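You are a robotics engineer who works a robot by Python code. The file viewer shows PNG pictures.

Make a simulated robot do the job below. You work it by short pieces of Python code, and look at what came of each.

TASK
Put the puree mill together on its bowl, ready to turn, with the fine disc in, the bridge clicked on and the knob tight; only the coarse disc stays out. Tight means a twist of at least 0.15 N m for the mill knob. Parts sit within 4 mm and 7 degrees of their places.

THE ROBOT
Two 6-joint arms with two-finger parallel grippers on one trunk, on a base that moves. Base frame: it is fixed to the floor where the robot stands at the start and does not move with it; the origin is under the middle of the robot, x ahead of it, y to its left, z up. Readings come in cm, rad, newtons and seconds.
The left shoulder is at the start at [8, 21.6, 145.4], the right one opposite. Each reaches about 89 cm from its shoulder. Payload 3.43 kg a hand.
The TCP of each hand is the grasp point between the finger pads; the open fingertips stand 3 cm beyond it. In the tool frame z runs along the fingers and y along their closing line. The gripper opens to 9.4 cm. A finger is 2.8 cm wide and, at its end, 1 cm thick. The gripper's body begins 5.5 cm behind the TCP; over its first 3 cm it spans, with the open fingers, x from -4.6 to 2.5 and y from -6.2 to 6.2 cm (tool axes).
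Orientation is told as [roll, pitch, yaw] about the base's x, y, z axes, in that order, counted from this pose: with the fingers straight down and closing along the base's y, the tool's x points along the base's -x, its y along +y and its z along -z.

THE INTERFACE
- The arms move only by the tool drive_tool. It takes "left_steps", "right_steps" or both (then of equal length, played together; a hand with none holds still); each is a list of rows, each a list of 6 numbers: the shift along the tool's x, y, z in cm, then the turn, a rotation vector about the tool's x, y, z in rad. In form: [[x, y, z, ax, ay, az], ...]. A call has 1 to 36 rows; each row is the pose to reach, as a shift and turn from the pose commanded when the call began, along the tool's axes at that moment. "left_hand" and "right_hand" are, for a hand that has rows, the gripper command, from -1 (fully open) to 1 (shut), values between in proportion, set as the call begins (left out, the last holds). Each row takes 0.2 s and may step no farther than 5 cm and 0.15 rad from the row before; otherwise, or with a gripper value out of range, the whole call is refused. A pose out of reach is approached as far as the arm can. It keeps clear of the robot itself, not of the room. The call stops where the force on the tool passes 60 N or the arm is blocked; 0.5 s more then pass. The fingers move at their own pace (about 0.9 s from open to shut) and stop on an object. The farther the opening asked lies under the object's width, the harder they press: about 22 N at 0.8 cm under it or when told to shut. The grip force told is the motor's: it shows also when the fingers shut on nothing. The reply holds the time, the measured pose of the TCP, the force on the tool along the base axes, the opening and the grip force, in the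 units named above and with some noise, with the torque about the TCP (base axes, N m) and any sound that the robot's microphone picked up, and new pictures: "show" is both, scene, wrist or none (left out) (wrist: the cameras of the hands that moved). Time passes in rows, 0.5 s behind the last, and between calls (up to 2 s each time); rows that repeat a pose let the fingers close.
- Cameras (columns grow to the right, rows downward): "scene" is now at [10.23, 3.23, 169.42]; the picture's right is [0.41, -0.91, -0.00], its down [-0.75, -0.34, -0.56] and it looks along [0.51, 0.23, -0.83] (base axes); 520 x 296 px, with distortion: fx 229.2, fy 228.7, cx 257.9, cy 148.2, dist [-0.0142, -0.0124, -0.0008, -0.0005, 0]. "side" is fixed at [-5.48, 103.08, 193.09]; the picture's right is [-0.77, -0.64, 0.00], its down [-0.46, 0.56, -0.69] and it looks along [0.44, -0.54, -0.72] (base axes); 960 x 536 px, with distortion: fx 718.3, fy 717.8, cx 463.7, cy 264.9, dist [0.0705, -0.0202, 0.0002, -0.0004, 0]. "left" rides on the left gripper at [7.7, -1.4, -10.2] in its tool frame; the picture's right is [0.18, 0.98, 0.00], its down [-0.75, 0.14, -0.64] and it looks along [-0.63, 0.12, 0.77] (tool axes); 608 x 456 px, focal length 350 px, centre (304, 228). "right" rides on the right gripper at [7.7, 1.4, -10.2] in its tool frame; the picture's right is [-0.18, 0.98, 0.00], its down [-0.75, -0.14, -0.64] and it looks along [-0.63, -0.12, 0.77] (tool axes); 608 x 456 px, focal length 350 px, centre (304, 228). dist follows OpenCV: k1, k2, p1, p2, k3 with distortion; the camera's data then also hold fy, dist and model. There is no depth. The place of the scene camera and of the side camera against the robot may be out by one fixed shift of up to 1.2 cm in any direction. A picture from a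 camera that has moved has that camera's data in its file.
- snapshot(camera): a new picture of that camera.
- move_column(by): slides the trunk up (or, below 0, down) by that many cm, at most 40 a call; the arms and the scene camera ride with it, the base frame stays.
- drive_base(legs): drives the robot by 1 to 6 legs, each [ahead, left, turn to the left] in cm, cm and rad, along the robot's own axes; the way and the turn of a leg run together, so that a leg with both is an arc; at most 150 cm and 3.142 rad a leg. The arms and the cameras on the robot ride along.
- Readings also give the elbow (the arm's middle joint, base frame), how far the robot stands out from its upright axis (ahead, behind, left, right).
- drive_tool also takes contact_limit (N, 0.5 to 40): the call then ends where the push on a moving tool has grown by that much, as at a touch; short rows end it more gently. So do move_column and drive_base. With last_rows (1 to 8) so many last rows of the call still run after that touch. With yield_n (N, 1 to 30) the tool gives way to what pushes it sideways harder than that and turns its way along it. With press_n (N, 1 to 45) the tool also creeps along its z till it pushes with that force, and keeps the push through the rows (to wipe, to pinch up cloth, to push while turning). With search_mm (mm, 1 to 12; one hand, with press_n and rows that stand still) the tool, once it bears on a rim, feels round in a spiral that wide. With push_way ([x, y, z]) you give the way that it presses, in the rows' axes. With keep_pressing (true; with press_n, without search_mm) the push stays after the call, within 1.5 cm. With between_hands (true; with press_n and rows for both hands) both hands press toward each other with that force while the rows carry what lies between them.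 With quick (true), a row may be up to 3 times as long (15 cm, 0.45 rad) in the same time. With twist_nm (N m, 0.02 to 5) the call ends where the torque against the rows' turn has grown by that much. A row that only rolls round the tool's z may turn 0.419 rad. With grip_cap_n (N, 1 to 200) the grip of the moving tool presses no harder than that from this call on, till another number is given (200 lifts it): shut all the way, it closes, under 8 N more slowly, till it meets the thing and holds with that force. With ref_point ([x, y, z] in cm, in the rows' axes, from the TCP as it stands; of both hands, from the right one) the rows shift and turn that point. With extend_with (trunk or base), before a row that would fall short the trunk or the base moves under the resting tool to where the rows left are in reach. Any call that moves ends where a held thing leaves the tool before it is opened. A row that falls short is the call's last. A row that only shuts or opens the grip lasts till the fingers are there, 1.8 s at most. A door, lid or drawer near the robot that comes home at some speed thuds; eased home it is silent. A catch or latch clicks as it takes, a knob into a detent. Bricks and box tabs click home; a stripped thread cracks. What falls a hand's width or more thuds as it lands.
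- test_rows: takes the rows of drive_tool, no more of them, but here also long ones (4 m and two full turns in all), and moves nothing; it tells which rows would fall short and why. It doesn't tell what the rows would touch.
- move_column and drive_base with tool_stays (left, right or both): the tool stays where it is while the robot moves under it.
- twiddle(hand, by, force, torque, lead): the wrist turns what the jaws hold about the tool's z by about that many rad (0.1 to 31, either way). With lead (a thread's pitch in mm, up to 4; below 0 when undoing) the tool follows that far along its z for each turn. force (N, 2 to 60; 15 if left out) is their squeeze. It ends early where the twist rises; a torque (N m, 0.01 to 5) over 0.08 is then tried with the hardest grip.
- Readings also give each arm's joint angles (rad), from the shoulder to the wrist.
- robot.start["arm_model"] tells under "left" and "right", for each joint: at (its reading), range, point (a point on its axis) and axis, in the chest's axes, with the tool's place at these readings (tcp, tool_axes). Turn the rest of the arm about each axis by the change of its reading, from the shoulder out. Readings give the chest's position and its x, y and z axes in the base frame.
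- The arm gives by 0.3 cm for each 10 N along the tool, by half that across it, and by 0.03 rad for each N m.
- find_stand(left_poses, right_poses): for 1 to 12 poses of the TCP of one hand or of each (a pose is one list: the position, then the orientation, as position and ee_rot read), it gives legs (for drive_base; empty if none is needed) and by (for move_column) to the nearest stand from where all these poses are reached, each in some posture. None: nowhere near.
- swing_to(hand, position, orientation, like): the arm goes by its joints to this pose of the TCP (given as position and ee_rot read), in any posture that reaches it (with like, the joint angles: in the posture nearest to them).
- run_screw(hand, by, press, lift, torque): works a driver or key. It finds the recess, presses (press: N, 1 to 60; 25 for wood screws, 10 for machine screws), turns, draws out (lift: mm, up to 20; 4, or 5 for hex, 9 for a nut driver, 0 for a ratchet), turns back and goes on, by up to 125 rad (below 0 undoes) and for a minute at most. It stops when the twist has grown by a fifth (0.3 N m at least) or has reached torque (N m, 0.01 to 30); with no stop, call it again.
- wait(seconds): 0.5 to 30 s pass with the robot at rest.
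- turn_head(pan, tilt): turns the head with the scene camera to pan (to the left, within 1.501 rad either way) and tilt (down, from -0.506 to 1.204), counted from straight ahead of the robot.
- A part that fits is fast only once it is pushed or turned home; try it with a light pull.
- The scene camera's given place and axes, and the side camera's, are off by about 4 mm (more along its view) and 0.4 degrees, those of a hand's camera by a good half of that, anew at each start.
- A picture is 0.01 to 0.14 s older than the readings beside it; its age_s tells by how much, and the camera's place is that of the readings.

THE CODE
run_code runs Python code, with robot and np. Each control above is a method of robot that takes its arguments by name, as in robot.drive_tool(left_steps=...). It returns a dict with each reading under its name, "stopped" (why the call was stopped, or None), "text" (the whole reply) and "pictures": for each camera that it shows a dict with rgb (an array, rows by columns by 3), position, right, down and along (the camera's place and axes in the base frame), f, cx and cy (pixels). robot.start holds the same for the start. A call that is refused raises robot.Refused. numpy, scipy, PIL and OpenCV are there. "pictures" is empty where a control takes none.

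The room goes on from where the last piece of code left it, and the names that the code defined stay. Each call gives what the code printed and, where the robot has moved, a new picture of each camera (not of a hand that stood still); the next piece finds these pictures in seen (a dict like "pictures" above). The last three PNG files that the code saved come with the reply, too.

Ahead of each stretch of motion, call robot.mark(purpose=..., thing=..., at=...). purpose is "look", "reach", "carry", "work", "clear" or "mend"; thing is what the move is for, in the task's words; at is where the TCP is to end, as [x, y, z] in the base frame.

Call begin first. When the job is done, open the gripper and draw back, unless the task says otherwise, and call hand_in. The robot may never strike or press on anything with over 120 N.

Request:
begin()

```text
The code runs in /workdir/runs/start0.
clock: 0.0
left_position: [27.01, 28.06, 99.86]
left_ee_rot: [0.0, -0.001, 0.001]
left_contact_force: [0.5, 0.2, 0.6]
left_wrist_torque: [-0.03, -0.02, -0.02]
left_gripper_width: 9.41
left_gripper_force: 0.0
left_joint angles: [0.333, -0.387, 0.0, 2.393, 0.0, -2.004, -0.332]
left_elbow: [-2.01, 18.55, 110.47]
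right_position: [57.77, -34.3, 99.89]
right_ee_rot: [0.001, -0.002, 0.0]
right_contact_force: [-0.3, -0.2, 0.4]
right_wrist_torque: [0.01, 0.0, -0.02]
right_gripper_width: 9.42
right_gripper_force: 0.0
right_joint angles: [0.25, 0.476, 0.0, 1.384, 0.0, -1.861, -0.25]
right_elbow: [27.42, -26.68, 115.29]
trunk travel left (down, up): [-78.6, 5.4]
robot x, y, heading: [0.24, 0.09, 0.007]
stands out: [62.4, 33.2, 34.3, 40.5]
chest position: [0.05, -0.02, 145.27]
chest axes: [[1.0, 0.0, -0.0002], [0.0, 1.0, 0.0], [0.0002, 0.0, 1.0]]
head pan, tilt: [0.422, 0.97]
at 0 s; pictures: scene, right, left, side
```

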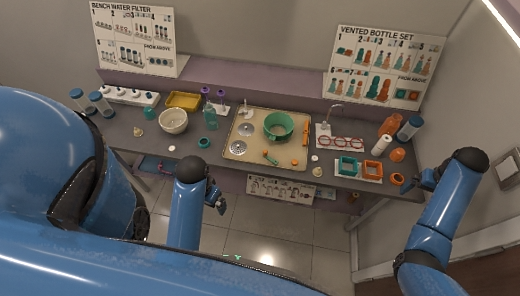

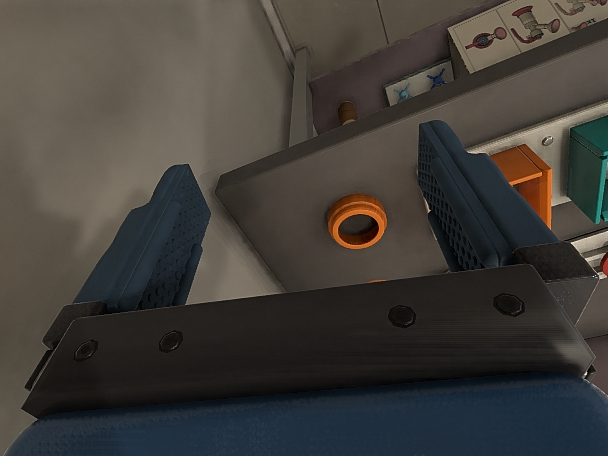

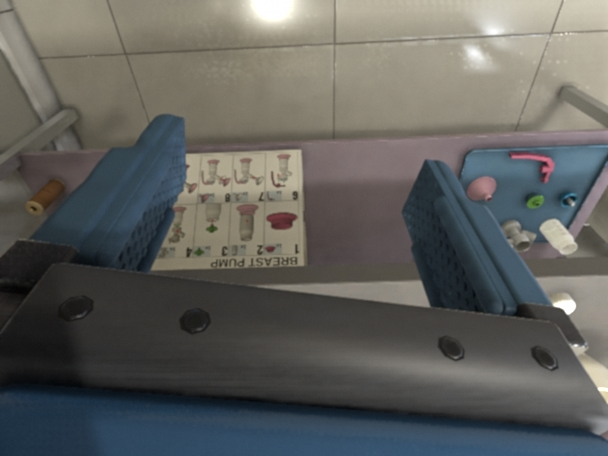

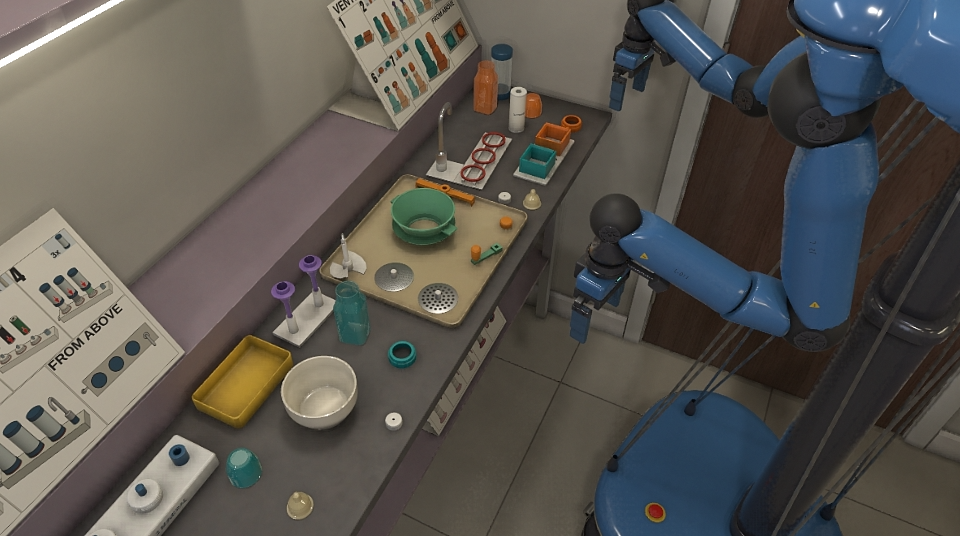

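```python
import numpy as np, cv2
from PIL import Image
st=robot.start
print(st.keys())
for k,v in st['pictures'].items():
    print(k,{a:(b if a!='rgb' else b.shape) for a,b in v.items()})
print(st['arm_model'])
def crop(img,box,s,name):
    x0,y0,x1,y1=box
    im=Image.fromarray(img[y0:y1,x0:x1]).resize(((x1-x0)*s,(y1-y0)*s),Image.LANCZOS); im.save(name)
crop(st['pictures']['side']['rgb'],(300,150,560,340),5,'a.png')
crop(st['pictures']['scene']['rgb'],(205,90,335,210),8,'b.png')
```

```text
dict_keys(['stopped', 'text', 'clock', 'left_position', 'left_ee_rot', 'left_contact_force', 'left_wrist_torque', 'left_gripper_width', 'left_gripper_force', 'left_joint angles', 'left_elbow', 'right_position', 'right_ee_rot', 'right_contact_force', 'right_wrist_torque', 'right_gripper_width', 'right_gripper_force', 'right_joint angles', 'right_elbow', 'trunk travel left (down, up)', 'robot x, y, heading', 'stands out', 'chest position', 'chest axes', 'head pan, tilt', 'pictures', 'arm_model'])
scene {'position': array([ 10.23,   3.23, 169.42]), 'right': array([ 4.100e-01, -9.121e-01, -1.000e-04]), 'down': array([-0.7529, -0.3383, -0.5645]), 'along': array([ 0.5149,  0.2315, -0.8254]), 'f': 229.2, 'cx': 257.9, 'cy': 148.2, 'fy': 228.7, 'dist': array([-0.0142, -0.0124, -0.0008, -0.0005,  0.    ]), 'model': 'radial', 'age_s': 0.038, 'rgb': (296, 520, 3)}
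right {'position': array([ 50.05, -32.94, 110.25]), 'right': array([1.837e-01, 9.830e-01, 2.000e-04]), 'down': array([ 0.7533, -0.1409,  0.6423]), 'along': array([ 0.6314, -0.1179, -0.7665]), 'f': 350.1, 'cx': 304.0, 'cy': 228.0, 'age_s': 0.043, 'rgb': (456, 608, 3)}
left {'position': array([ 19.51,  26.68, 110.15]), 'right': array([-1.836e-01,  9.829e-01, -7.000e-04]), 'down': array([0.7528, 0.1411, 0.643 ]), 'along': array([ 0.6322,  0.1176, -0.7659]), 'f': 350.1, 'cx': 304.0, 'cy': 228.0, 'age_s': 0.02, 'rgb': (456, 608, 3)}
side {'position': array([ -5.48, 103.08, 193.09]), 'right': array([-0.7719, -0.6357,  0.    ]), 'down': array([-0.4579,  0.556 , -0.6936]), 'along': array([ 0.4409, -0.5354, -0.7203]), 'f': 718.3, 'cx': 463.7, 'cy': 264.9, 'fy': 717.8, 'dist': array([ 0.0705, -0.0202,  0.0002, -0.0004,  0.    ]), 'model': 'radial', 'age_s': 0.09, 'rgb': (536, 960, 3)}
{'left': {'at': [0.33283, -0.38799, 0.0, 2.39354, 0.0007, -2.00434, -0.33161], 'range': [[-1.8675, 1.8675], [-1.15192, 2.16421], [0.0, 0.0], [0.03491, 2.56563], [-2.86234, 2.86234], [-2.00713, 2.00713], [-3.00197, 3.00197]], 'point': [[7.97, 21.57, 10.21], [7.97, 21.57, 0.02], [4.09, 20.22, -10.04], [-1.74, 18.21, -34.93], [8.44, 21.73, -34.0], [26.95, 28.12, -24.91], [26.96, 28.12, -31.91]], 'axis': [[-0.0002, 0.0, 1.0], [0.3267, -0.9451, 0.0001], [0.0, 0.0, 0.0], [0.3267, -0.9451, 0.0001], [-0.8571, -0.2963, -0.4213], [0.3264, -0.9452, 0.0007], [-0.0016, 0.0002, 1.0]], 'slides': [False, False, False, False, False, False, False], 'tcp': [26.98, 28.12, -45.41], 'tool_axes': [[-1.0, -0.0009, -0.0016], [-0.0009, 1.0, -0.0002], [0.0016, -0.0002, -1.0]]}, 'right': {'at': [0.24993, 0.47613, 0.0, 1.38492, 0.0, -1.86104, -0.24993], 'range': [[-1.8675, 1.8675], [-1.15192, 2.16421], [0.0, 0.0], [0.03491, 2.56563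], [-2.86234, 2.86234], [-2.00713, 2.00713], [-3.00197, 3.00197]], 'point': [[7.97, -21.56, 10.21], [7.97, -21.56, 0.02], [12.81, -22.79, -9.64], [27.26, -26.48, -30.49], [37.72, -29.15, -31.13], [57.77, -34.27, -24.94], [57.77, -34.27, -31.94]], 'axis': [[0.0002, 0.0, -1.0], [-0.2474, -0.9689, 0.0], [0.0, 0.0, 0.0], [-0.2474, -0.9689, 0.0], [0.9283, -0.237, 0.2864], [-0.2474, -0.9689, 0.0], [0.0001, -0.0001, -1.0]], 'slides': [False, False, False, False, False, False, False], 'tcp': [57.77, -34.27, -45.44], 'tool_axes': [[-1.0, 0.0001, -0.0001], [0.0001, 1.0, -0.0001], [0.0001, -0.0001, -1.0]]}}
at 0 s; pictures: a.png, b.png
```

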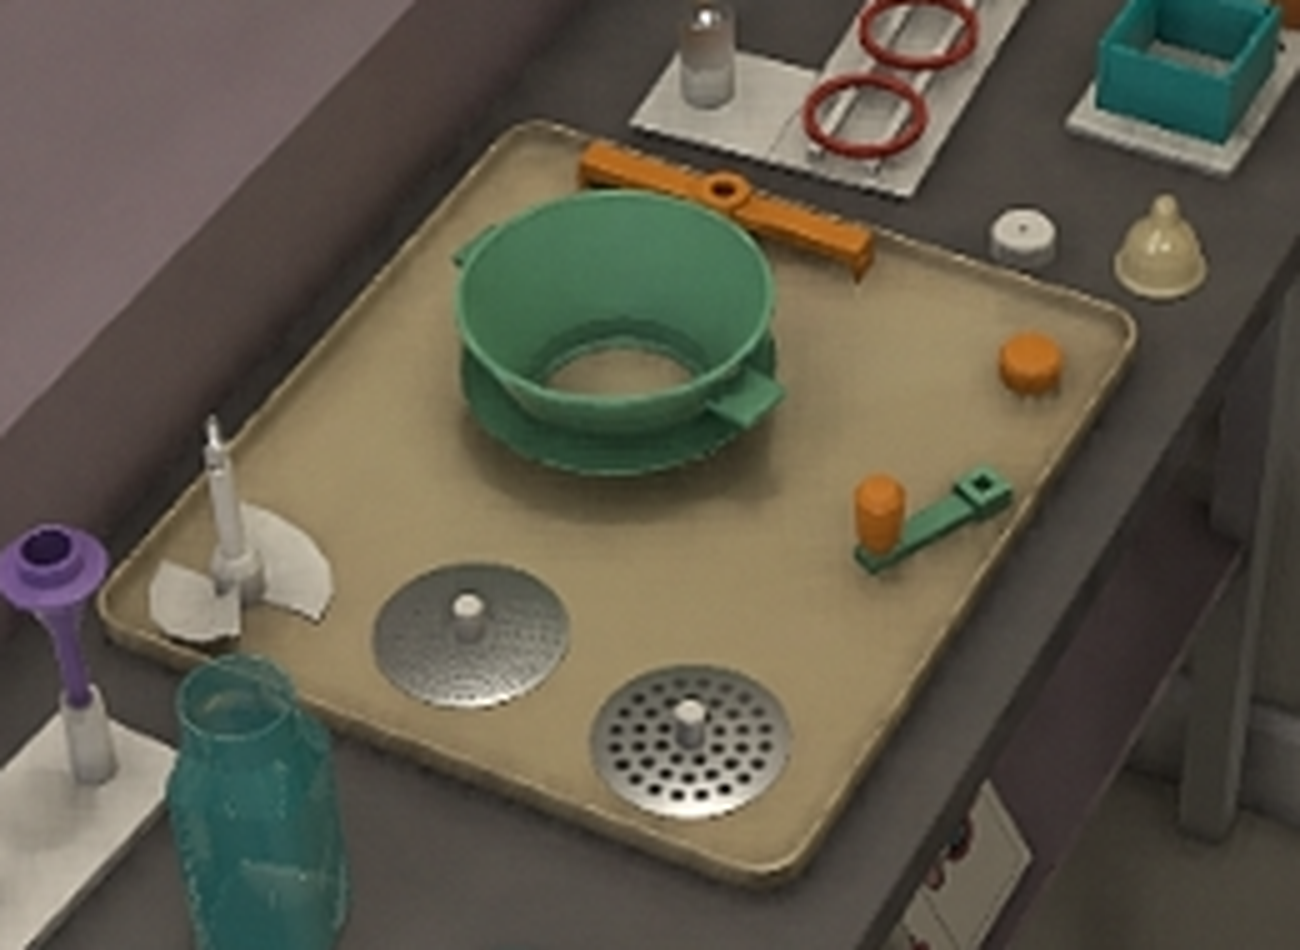

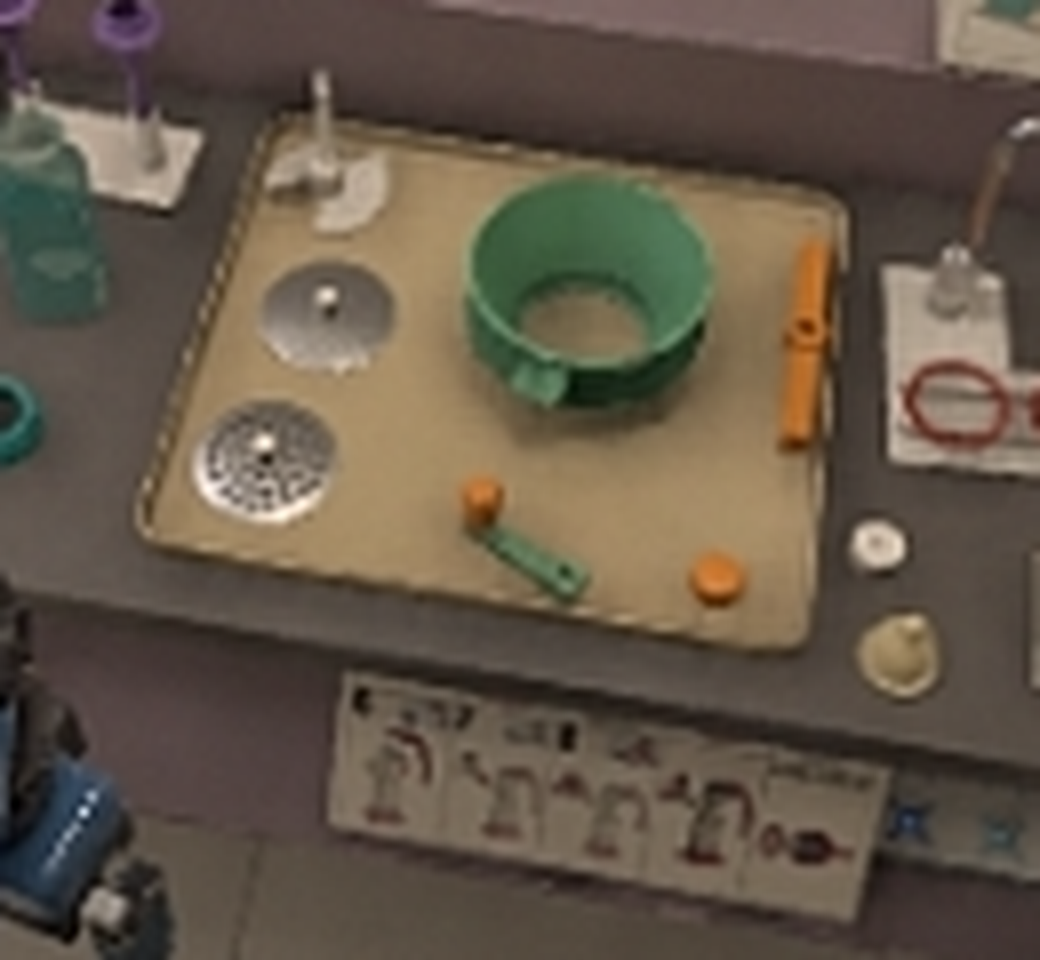

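```python
from scipy.spatial.transform import Rotation as Rot
from scipy.optimize import least_squares
np.set_printoptions(precision=3,suppress=True,linewidth=150)
def Kd(c):
    K=np.array([[c['f'],0,c['cx']],[0,c.get('fy',c['f']),c['cy']],[0,0,1.]])
    d=np.array(c.get('dist',np.zeros(5)),float)
    return K,d
def Rc(c):
    R=np.array([c['right'],c['down'],c['along']],float)
    u,s,vt=np.linalg.svd(R); return u@vt
def ray(c,uv):
    K,d=Kd(c)
    p=cv2.undistortPoints(np.array([[uv]],float),K,d)[0,0]
    v=Rc(c).T@np.array([p[0],p[1],1.]); return np.array(c['position'],float),v/np.linalg.norm(v)
def proj(c,P):
    K,d=Kd(c); P=np.atleast_2d(np.array(P,float))
    Q=(P-np.array(c['position']))@Rc(c).T
    return cv2.projectPoints(Q,np.zeros(3),np.zeros(3),K,d)[0][:,0]
def onz(c,uv,z):
    o,v=ray(c,uv); return o+v*(z-o[2])/v[2]
def tri(*pairs):
    A=np.zeros((3,3));b=np.zeros(3);rs=[]
    for c,uv in pairs:
        o,v=ray(c,uv);M=np.eye(3)-np.outer(v,v);A+=M;b+=M@o;rs.append((o,M))
    P=np.linalg.solve(A,b); return P,np.array([np.linalg.norm(M@(P-o)) for o,M in rs])
S0=st['pictures']['side'];C0=st['pictures']['scene']
def sa(x,y): return (300+x/5-0.5,150+y/5-0.5)
def sb(x,y): return (205+x/8-0.5,90+y/8-0.5)
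pts={'knob':((1031,354),(718,573)),'finepeg':((468,605),(326,296)),'coarsepeg':((689,711),(262,442)),'shaft':((213,420),(321,72)),'bridgehole':((724,187),(806,328)),'crankhole':((984,484),(566,574)),'handle':((880,490),(482,492)),'white':((1023,229),(878,543)),'rimc':((616,297),(590,268))}
for k,(a,b) in pts.items(): print(k,*tri((S0,sa(*a)),(C0,sb(*b))))
crop(S0['rgb'],(180,230,440,450),5,'a.png')
crop(C0['rgb'],(60,0,460,220),4,'b.png')
```

```text
knob [60.199  9.558 88.969] [0.383 0.383]
finepeg [68.445 35.812 89.132] [0.338 0.338]
coarsepeg [57.936 34.501 89.105] [0.343 0.343]
shaft [77.215 39.984 97.069] [0.315 0.315]
bridgehole [76.798 10.259 89.838] [0.315 0.315]
crankhole [57.233 16.704 88.458] [0.409 0.409]
handle [58.492 21.981 91.256] [0.318 0.318]
white [65.835  2.599 88.287] [0.334 0.334]
rimc [72.762 21.844 93.583] [0.377 0.377]
at 0 s; pictures: a.png, b.png
```

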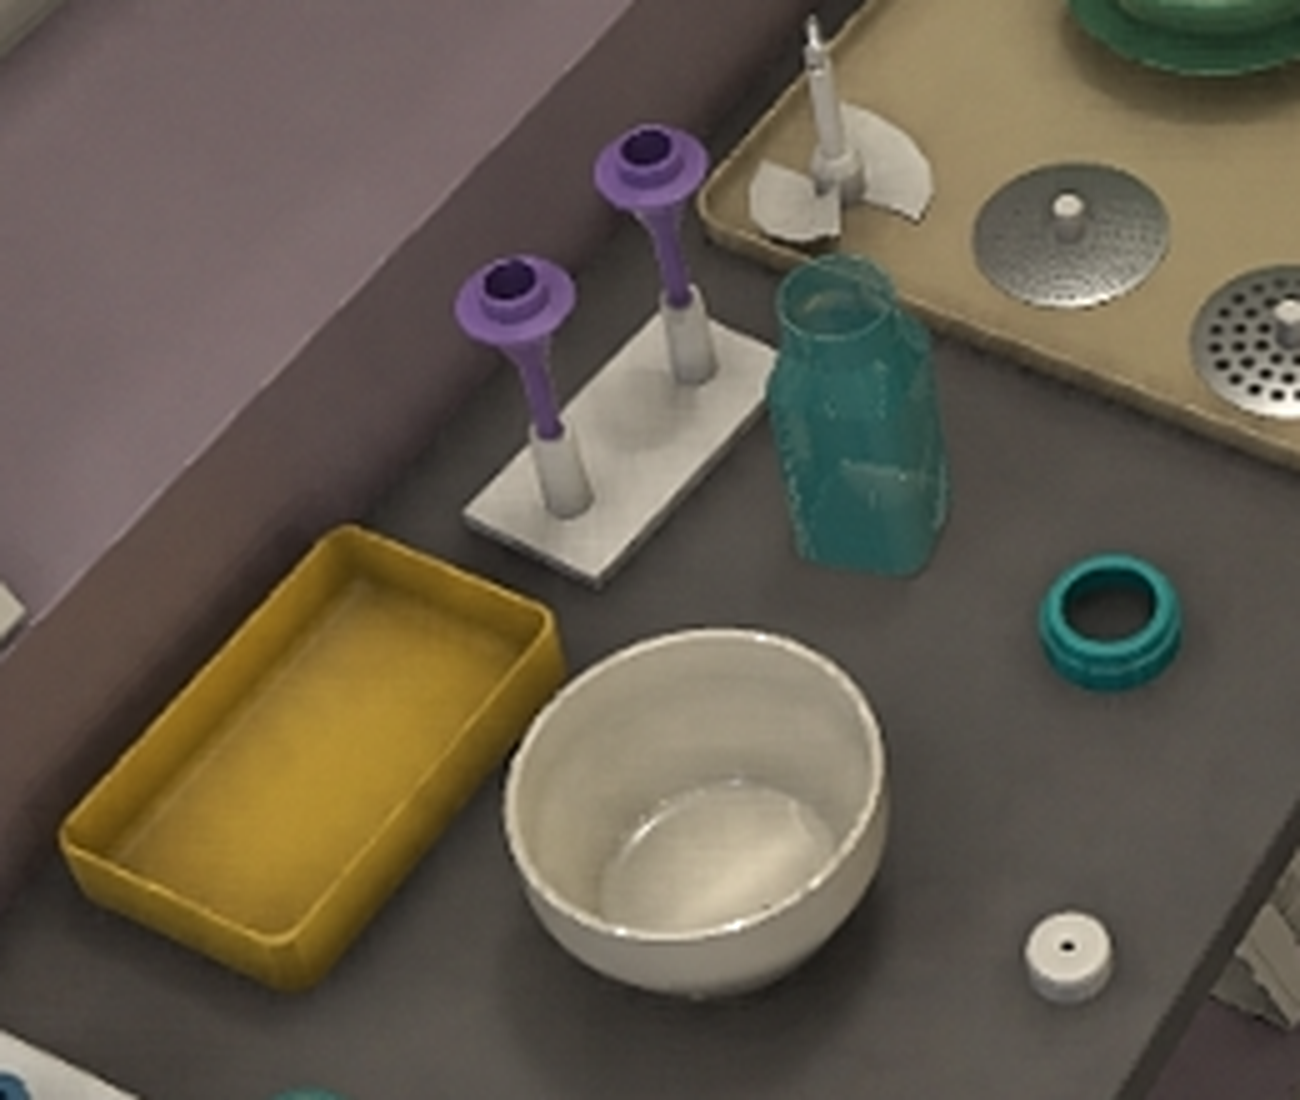

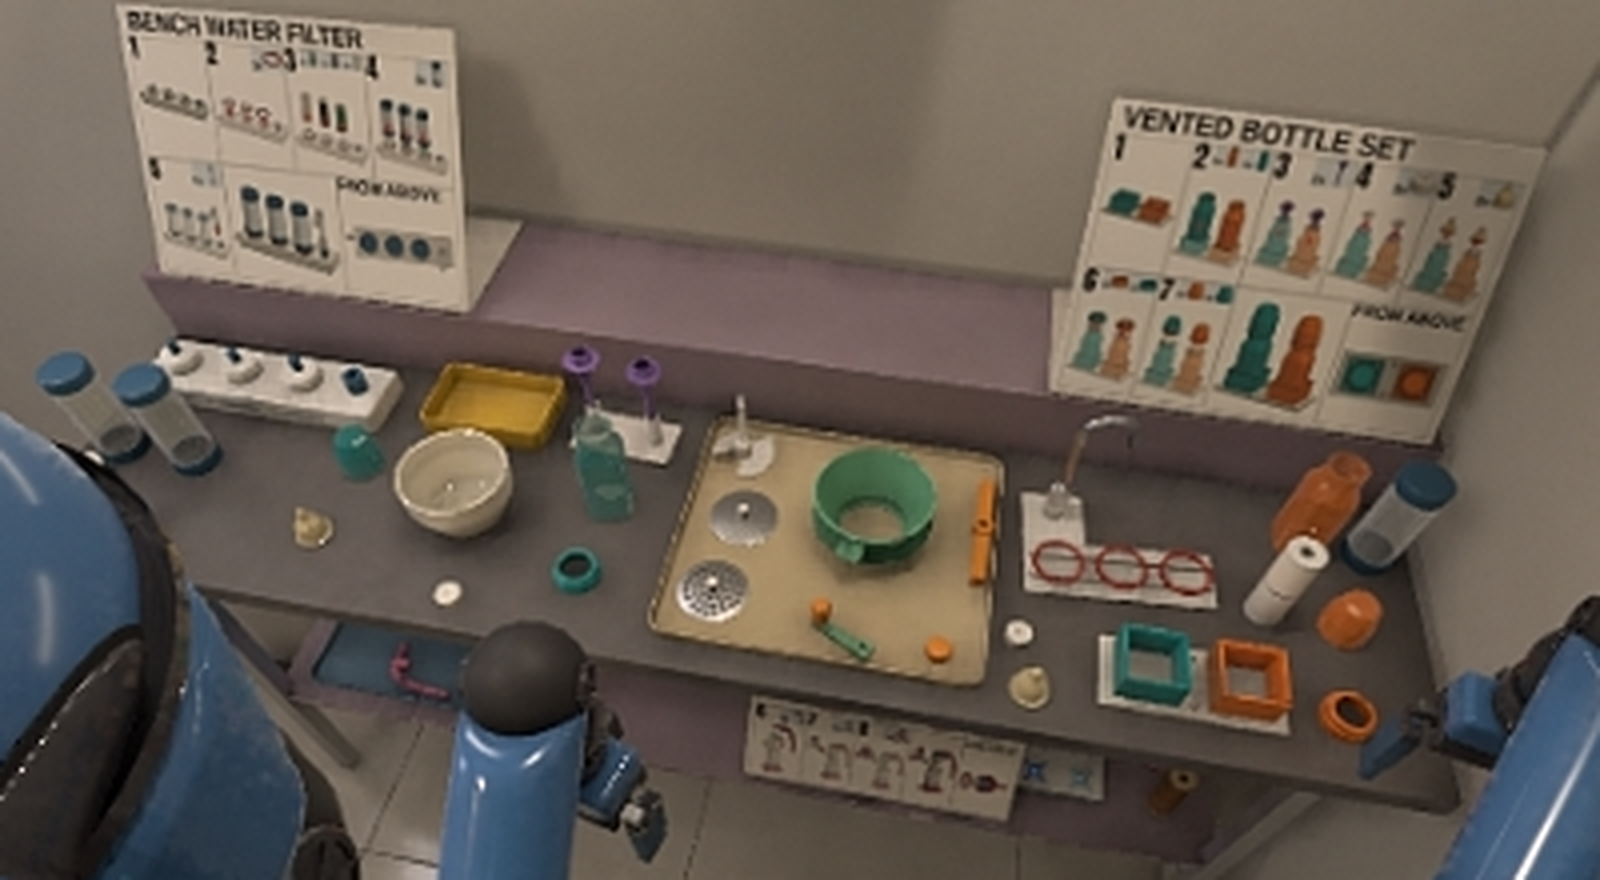

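```python
def avg(cam,n=8):
    acc=None
    for i in range(n):
        r=robot.snapshot(camera=cam); p=r['pictures'][cam]
        acc=p['rgb'].astype(float) if acc is None else acc+p['rgb']
    p=dict(p); p['rgb']=np.clip(acc/n+0.5,0,255).astype(np.uint8); return p
S0=avg('side'); C0=avg('scene')
def sa2(x,y): return (180+x/5-0.5,230+y/5-0.5)
def sb2(x,y): return (60+x/4-0.5,0+y/4-0.5)
pts={'bowl':((696,785),(453,473)),'white':((1068,946),(447,592)),'ring':((1109,602),(577,565)),'bottle':((836,300),(597,425)),'pur1':((510,280),(580,355)),'pur2':((645,147),(644,367)),'ytrayL':((290,945),(422,415)),'ytrayR':((552,612),(533,430)),'tray':((705,205),(718,420))}
for k,(a,b) in pts.items(): print(k,*tri((S0,sa2(*a)),(C0,sb2(*b))))
for uv in [(610,115),(520,262),(440,400),(360,530)]: print('edge',onz(S0,uv,86.5))
for uv in [(200,590),(700,668),(1200,765),(1455,805)]: print('edge',onz(C0,sb2(*uv),86.5))
for uv in [(470,310),(1050,390),(520,225),(1050,290)]: print('ledge',onz(C0,sb2(*uv),97),onz(C0,sb2(*uv),102))
crop(S0['rgb'],(380,165,490,260),12,'a.png')
crop(S0['rgb'],(315,220,470,320),9,'b.png')
crop(S0['rgb'],(455,205,535,275),14,'c.png')
```

```text
bowl [56.761 65.585 93.307] [0.35 0.35]
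white [45.555 60.163 88.102] [0.364 0.364]
ring [54.081 48.992 88.597] [0.406 0.406]
bottle [64.716 50.753 99.217] [0.572 0.572]
pur1 [73.199 57.804 99.935] [0.23 0.23]
pur2 [74.531 50.372 99.833] [0.208 0.208]
ytrayL [64.499 76.985 90.327] [0.592 0.592]
ytrayR [67.621 62.912 90.96 ] [0.406 0.406]
tray [79.862 44.802 88.878] [0.39 0.39]
edge [ 64.747 -41.14   86.5  ]
edge [51.313 15.808 86.5  ]
edge [42.189 51.68  86.5  ]
edge [36.534 76.648 86.5  ]
edge [35.554 86.708 86.5  ]
edge [49.542 31.572 86.5  ]
edge [ 59.801 -17.979  86.5  ]
edge [ 65.59  -41.377  86.5  ]
ledge [77.689 76.84  97.   ] [ 73.032  71.757 102.   ]
ledge [92.983  8.59  97.   ] [ 87.269   8.22  102.   ]
ledge [94.901 81.139 97.   ] [ 89.055  75.76  102.   ]
ledge [110.449  13.305  97.   ] [103.53   12.609 102.   ]
at 0 s; pictures: a.png, b.png, c.png
```

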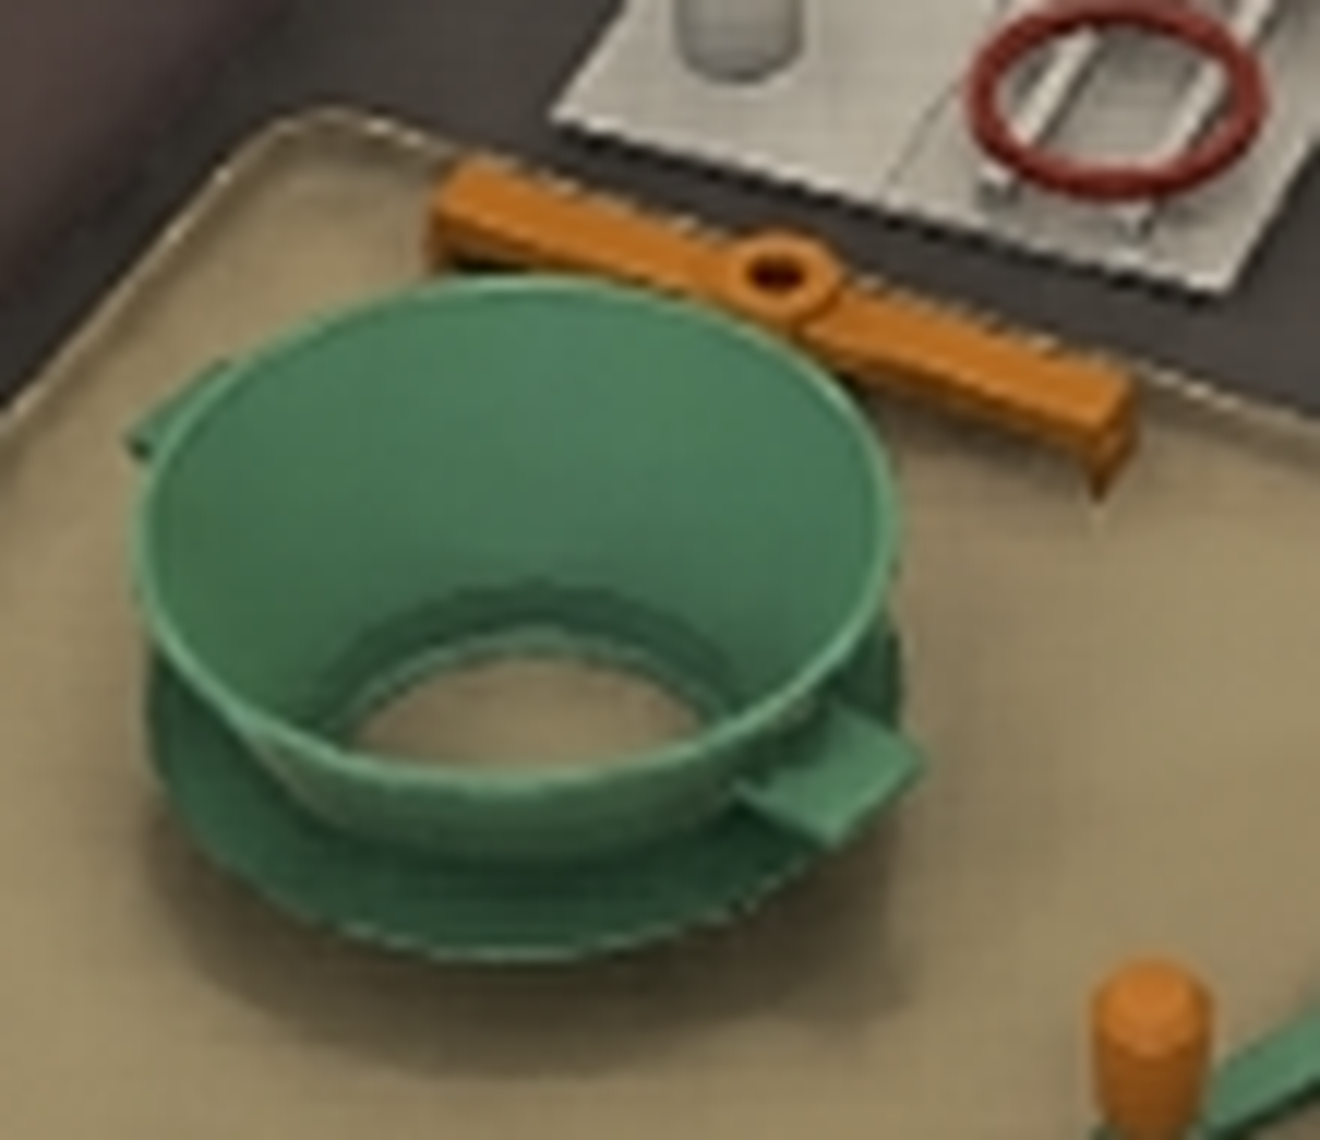

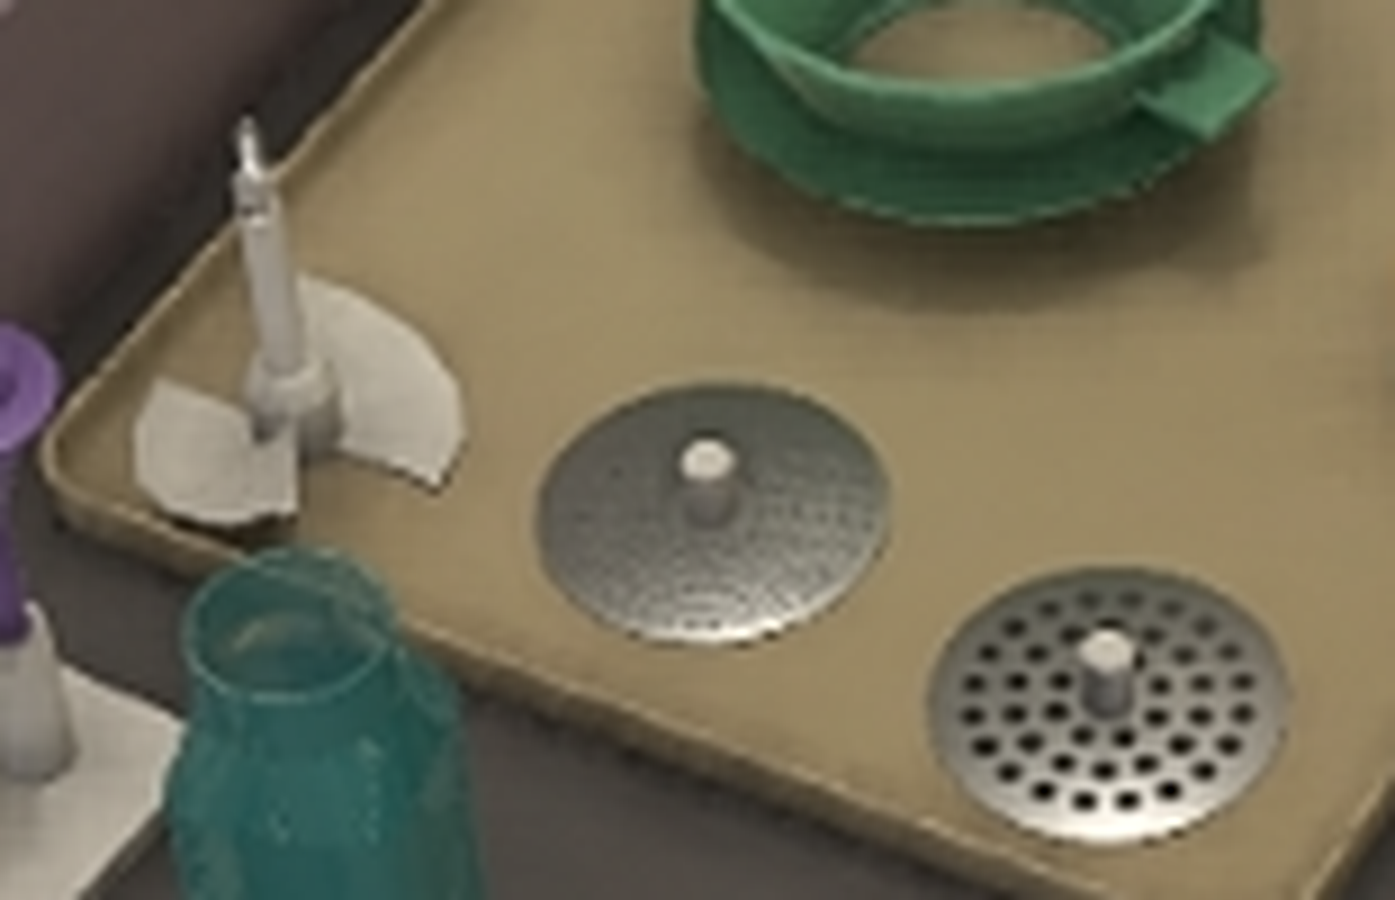

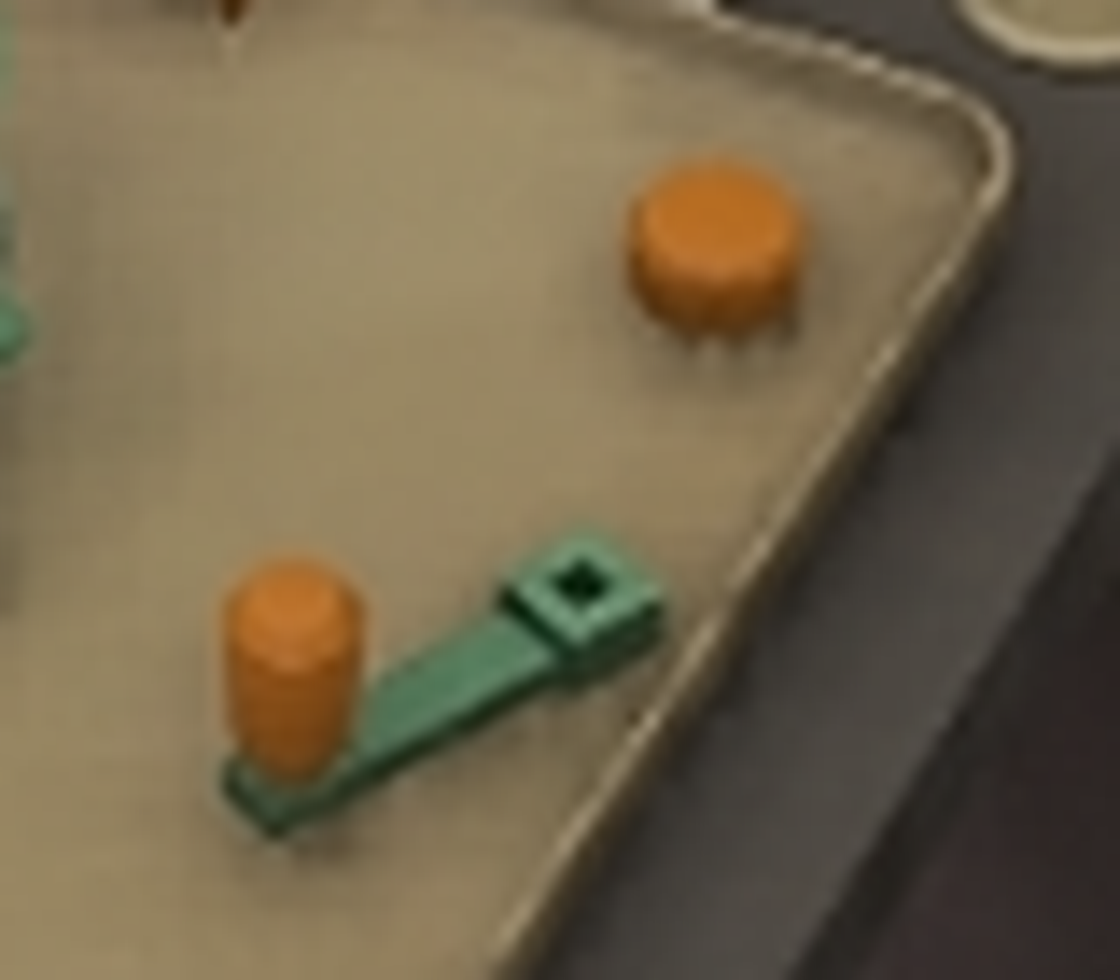

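```python
AM=st['arm_model']
R0=np.diag([-1.,1,-1])
def rpy2R(rpy): return Rot.from_euler('xyz',rpy).as_matrix()@R0
def R2rpy(R): return Rot.from_matrix(R@R0.T).as_euler('xyz')
def fk(h,q):
    m=AM[h]; R=np.eye(3); t=np.zeros(3); pts=[]
    for i in range(7):
        a=np.array(m['axis'][i]); p=np.array(m['point'][i]); pts.append(R@p+t)
        if np.linalg.norm(a)<0.5: continue
        Ri=Rot.from_rotvec(a/np.linalg.norm(a)*(q[i]-m['at'][i])).as_matrix()
        t=t+R@(p-Ri@p); R=R@Ri
    return R@np.array(m['tcp'])+t, R@np.array(m['tool_axes']).T, pts
def ik(h,P,R,q0=None):
    m=AM[h]; idx=[0,1,3,4,5,6]; rg=np.array(m['range'])[idx]
    q0=np.array(q0 if q0 is not None else AM['right']['at'] if h=='right' else [0,0.4,0,1.4,0,-1.8,0])[idx]
    def f(x):
        q=np.zeros(7);q[idx]=x;p,r,_=fk(h,q)
        return np.r_[p-P,20*Rot.from_matrix(r@R.T).as_rotvec()]
    s=least_squares(f,np.clip(q0,rg[:,0]+1e-3,rg[:,1]-1e-3),bounds=(rg[:,0],rg[:,1]))
    q=np.zeros(7);q[idx]=s.x; return q,np.linalg.norm(s.fun)
# reach map, tool down: radius from shoulder axis vs TCP height relative to chest
for dz in range(-65,-19,5):
    ok=[]
    for r in range(20,76,2):
        q,e=ik('right',np.array([7.97+r,-21.56,dz]),R0)
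        if e<0.05: ok.append(r)
    print(dz,145.3+dz,ok[:1],ok[-1:],len(ok))
```

```text
-65 80.30000000000001 [20] [52] 17
-60 85.30000000000001 [20] [54] 18
-55 90.30000000000001 [20] [58] 20
-50 95.30000000000001 [20] [60] 21
-45 100.30000000000001 [42] [62] 11
-40 105.30000000000001 [52] [64] 7
-35 110.30000000000001 [58] [66] 5
-30 115.30000000000001 [62] [66] 3
-25 120.30000000000001 [64] [68] 3
-20 125.30000000000001 [66] [68] 2
at 0 s; pictures: none, as the robot has not moved
```

```python
th=0.2305
nU=np.array([np.cos(th),np.sin(th),0]); nV=np.array([-np.sin(th),np.cos(th),0])
def uv(P): P=np.array(P); return np.array([P@nU,P@nV,P[2]])
def xy(u,v,z=0): return u*nU+v*nV+np.array([0,0,z])
L0=st['pictures']['left']
P,e=tri((L0,(302,149)),(C0,sb2(745,772)));print('card corner',P,uv(P),e)
for q in [(20,152),(335,140),(600,130)]: print('shelf',uv(onz(L0,q,P[2])))
for n,a,b in [('faucet top',(446,104),(1115,420)),('faucet base',(441,166),(1057,505)),('cartridge',(518,91),(1308,552)),('orange bottle',(486,65),(1348,467))]:
    P,e=tri((S0,a),(C0,sb2(*b)));print(n,uv(P),e)
# base outline
for q in [(597,500),(610,460),(640,420),(690,392),(740,398)]: print('base',onz(S0,q,22),onz(S0,q,30))
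def fitcircle(views,c0,r0,fixr=None,fixz=None):
    def unpack(x):
        return np.array([x[0],x[1],fixz if fixz is not None else x[2]]),(fixr if fixr is not None else x[3])
    def f(x):
        c,r=unpack(x);res=[]
        for cam,pp in views:
            for p in pp:
                Q=onz(cam,p,c[2]);res.append(np.linalg.norm(Q[:2]-c[:2])-r)
        return np.r_[res,1e-4*(x[2]-c0[2]),1e-4*(x[3]-r0)]
    s=least_squares(f,np.r_[c0,r0]);c,r=unpack(s.x);return c,r,np.std(s.fun[:-2])
def cA(x,y): return (380+x/12-0.5,165+y/12-0.5)
rimS=[cA(*p) for p in [(142,530),(200,395),(330,312),(520,280),(700,310),(840,400),(893,520),(850,650),(700,752),(510,783),(340,755),(200,665)]]
rimC=[sb(*p) for p in [(468,270),(500,205),(600,172),(680,203),(712,268),(680,335),(590,366),(505,338)]]
print('rim',fitcircle([(S0,rimS),(C0,rimC)],[72.7,21.8,93.6],6.4))
flS=[cA(*p) for p in [(143,700),(190,815),(330,922),(520,958),(700,925),(903,680)]]
for z in (88,89,90,91): print('flange',z,fitcircle([(S0,flS)],[72.7,21.8,z],6.4,fixz=z))
seat=[cA(*p) for p in [(335,720),(400,660),(470,635),(540,627),(620,640),(690,675),(735,715)]]
for z in (87,88,89): print('seat',z,fitcircle([(S0,seat)],[72.7,21.8,z],4,fixz=z))
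for z in (92,92.5,93,93.5): print(z,[onz(S0,cA(*p),z).round(1) for p in [(735,785),(835,840),(922,765),(850,705),(128,440),(228,362)]])
print([onz(S0,cA(*p),89.5).round(1) for p in [(432,212),(478,160),(1098,425),(1132,378)]])
bS=[sa2(*p) for p in [(510,805),(550,705),(640,645),(730,632),(830,670),(881,770),(850,860),(760,920),(660,937),(560,900)]]
print('bowl',fitcircle([(S0,bS)],[56.7,65.6,93.3],6.4,fixz=93.3))
```

```text
card corner [61.166 34.429 30.002] [67.414 19.544 30.002] [1.036 1.036]
shelf [ 63.978 -52.245  30.002]
shelf [64.322 27.323 30.002]
shelf [64.624 91.323 30.002]
faucet top [ 81.72  -18.143 103.602] [0.143 0.143]
faucet base [ 82.393 -15.741  88.39 ] [0.592 0.592]
cartridge [ 72.947 -38.326  97.935] [0.278 0.278]
orange bottle [ 83.471 -42.713  99.794] [0.291 0.291]
base [21.74  17.672 22.   ] [20.467 21.665 30.   ]
base [24.948  6.169 22.   ] [23.525 10.7   30.   ]
base [24.942 -9.341 22.   ] [23.519 -4.085 30.   ]
base [ 18.775 -26.227  22.   ] [ 17.641 -20.181  30.   ]
base [  7.335 -33.255  22.   ] [  6.736 -26.88   30.   ]
rim (array([72.802, 21.923, 93.654]), np.float64(6.63116953734015), np.float64(0.38402503069363536))
flange 88 (array([73.669, 20.602, 88.   ]), np.float64(6.779544283897191), np.float64(0.06988332307239778))
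flange 89 (array([72.916, 21.386, 89.   ]), np.float64(6.715032488994603), np.float64(0.06921833760210822))
flange 90 (array([72.163, 22.171, 90.   ]), np.float64(6.650520693062383), np.float64(0.06855335213182304))
flange 91 (array([71.41 , 22.956, 91.   ]), np.float64(6.586008905975191), np.float64(0.06788836666153365))
seat 87 (array([72.929, 21.4  , 87.   ]), np.float64(3.8898202202046135), np.float64(0.03876914048766599))
seat 88 (array([72.19, 22.17, 88.  ]), np.float64(3.8531548909449387), np.float64(0.03840370415543077))
seat 89 (array([71.451, 22.94 , 89.   ]), np.float64(3.816489648981006), np.float64(0.038038267823178))
92 [array([66.4, 23.2, 92. ]), array([64.2, 23.2, 92. ]), array([64.2, 20.8, 92. ]), array([66.1, 20.5, 92. ]), array([80.5, 23.3, 92. ]), array([80.6, 20.6, 92. ])]
92.5 [array([66. , 23.6, 92.5]), array([63.8, 23.6, 92.5]), array([63.9, 21.2, 92.5]), array([65.8, 20.9, 92.5]), array([80.1, 23.7, 92.5]), array([80.2, 21.1, 92.5])]
93 [array([65.7, 24. , 93. ]), array([63.5, 24. , 93. ]), array([63.5, 21.6, 93. ]), array([65.4, 21.3, 93. ]), array([79.7, 24.1, 93. ]), array([79.7, 21.5, 93. ])]
93.5 [array([65.3, 24.4, 93.5]), array([63.1, 24.4, 93.5]), array([63.2, 22. , 93.5]), array([65.1, 21.7, 93.5]), array([79.2, 24.5, 93.5]), array([79.3, 21.9, 93.5])]
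[array([82.7, 13. , 89.5]), array([83.1, 11.3, 89.5]), array([69.3,  9.8, 89.5]), array([69.6,  8.4, 89.5])]
bowl (array([56.489, 65.474, 93.3  ]), np.float64(6.0392823803270606), np.float64(0.10441259952551707))
at 0 s; pictures: none, as the robot has not moved
```

```python
robot.mark(purpose='reach',thing='mill hopper',at=list(xy(77.8,1.3,105.2)))
r=robot.move_column(by=5.3); print(r['stopped'],r['right_position'],r['chest position'])
r=robot.drive_base(legs=[[0,0,0.23],[20,35.6,0]]); print(r['text'])
```

```text
None [57.69, -34.28, 105.21] [0.1, -0.03, 150.55]
clock: 4.8
left_position: [31.75, 73.34, 105.41]
left_ee_rot: [0.003, -0.002, 0.23]
left_contact_force: [-0.1, -0.2, 0.2]
left_wrist_torque: [0.01, 0.01, 0.01]
left_gripper_width: 9.41
left_gripper_force: 0.1
left_joint angles: [0.333, -0.387, 0.0, 2.395, 0.0, -2.007, -0.332]
left_elbow: [6.33, 57.4, 115.81]
right_position: [75.96, 19.49, 105.24]
right_ee_rot: [0.002, 0.001, 0.231]
right_contact_force: [-0.7, -0.4, -0.2]
right_wrist_torque: [0.04, 0.0, -0.01]
right_gripper_width: 9.42
right_gripper_force: 0.1
right_joint angles: [0.251, 0.476, 0.0, 1.386, 0.0, -1.862, -0.25]
right_elbow: [44.71, 20.47, 120.4]
trunk travel left (down, up): [-83.8, 0.2]
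robot x, y, heading: [11.99, 39.75, 0.229]
stands out: [62.3, 38.7, 36.6, 40.7]
chest position: [11.84, 39.81, 150.57]
chest axes: [[0.9736, 0.2283, 0.0011], [-0.2283, 0.9736, 0.0023], [-0.0005, -0.0025, 1.0]]
head pan, tilt: [0.422, 0.97]
at 5 s; pictures: scene, right, left, side
```

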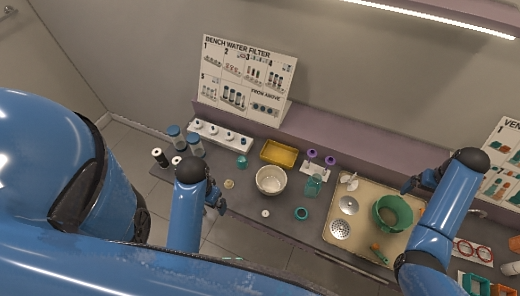

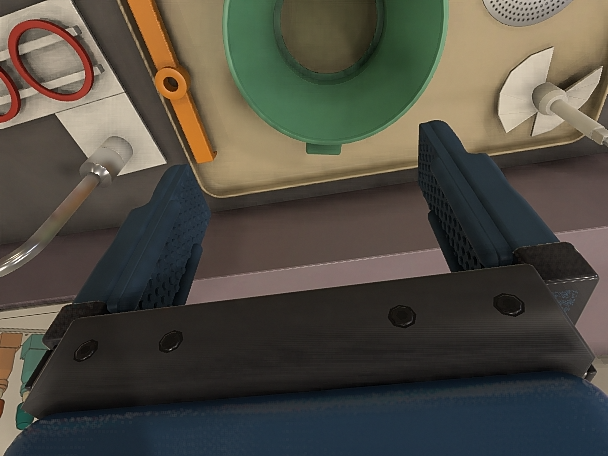

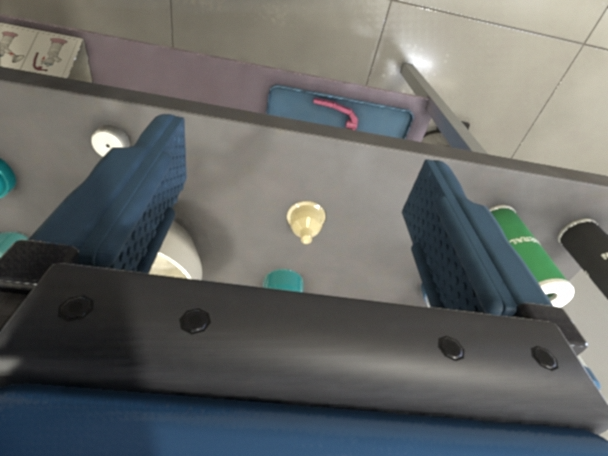

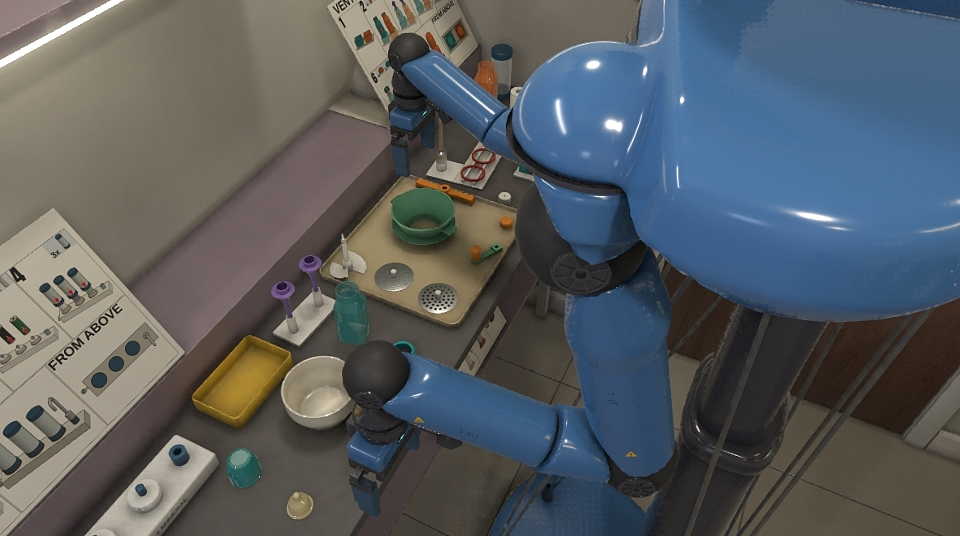

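```python
LOG=[]
def shot(cam='right',n=5):
    p=avg(cam,n); return p
R1=shot('right'); C1=avg('scene'); S1=avg('side'); L1=shot('left')
print({k:v for k,v in R1.items() if k!='rgb'})
crop(R1['rgb'],(110,0,460,200),4,'a.png')
crop(R1['rgb'],(470,0,608,160),7,'b.png')
crop(C1['rgb'],(240,130,440,280),7,'c.png')
```

```text
{'position': array([ 68.06,  19.18, 115.42]), 'right': array([-0.044,  0.999,  0.002]), 'down': array([0.767, 0.033, 0.641]), 'along': array([ 0.64 ,  0.03 , -0.767]), 'f': 350.1, 'cx': 304.0, 'cy': 228.0, 'age_s': 0.037}
at 5 s; pictures: a.png, b.png, c.png
```

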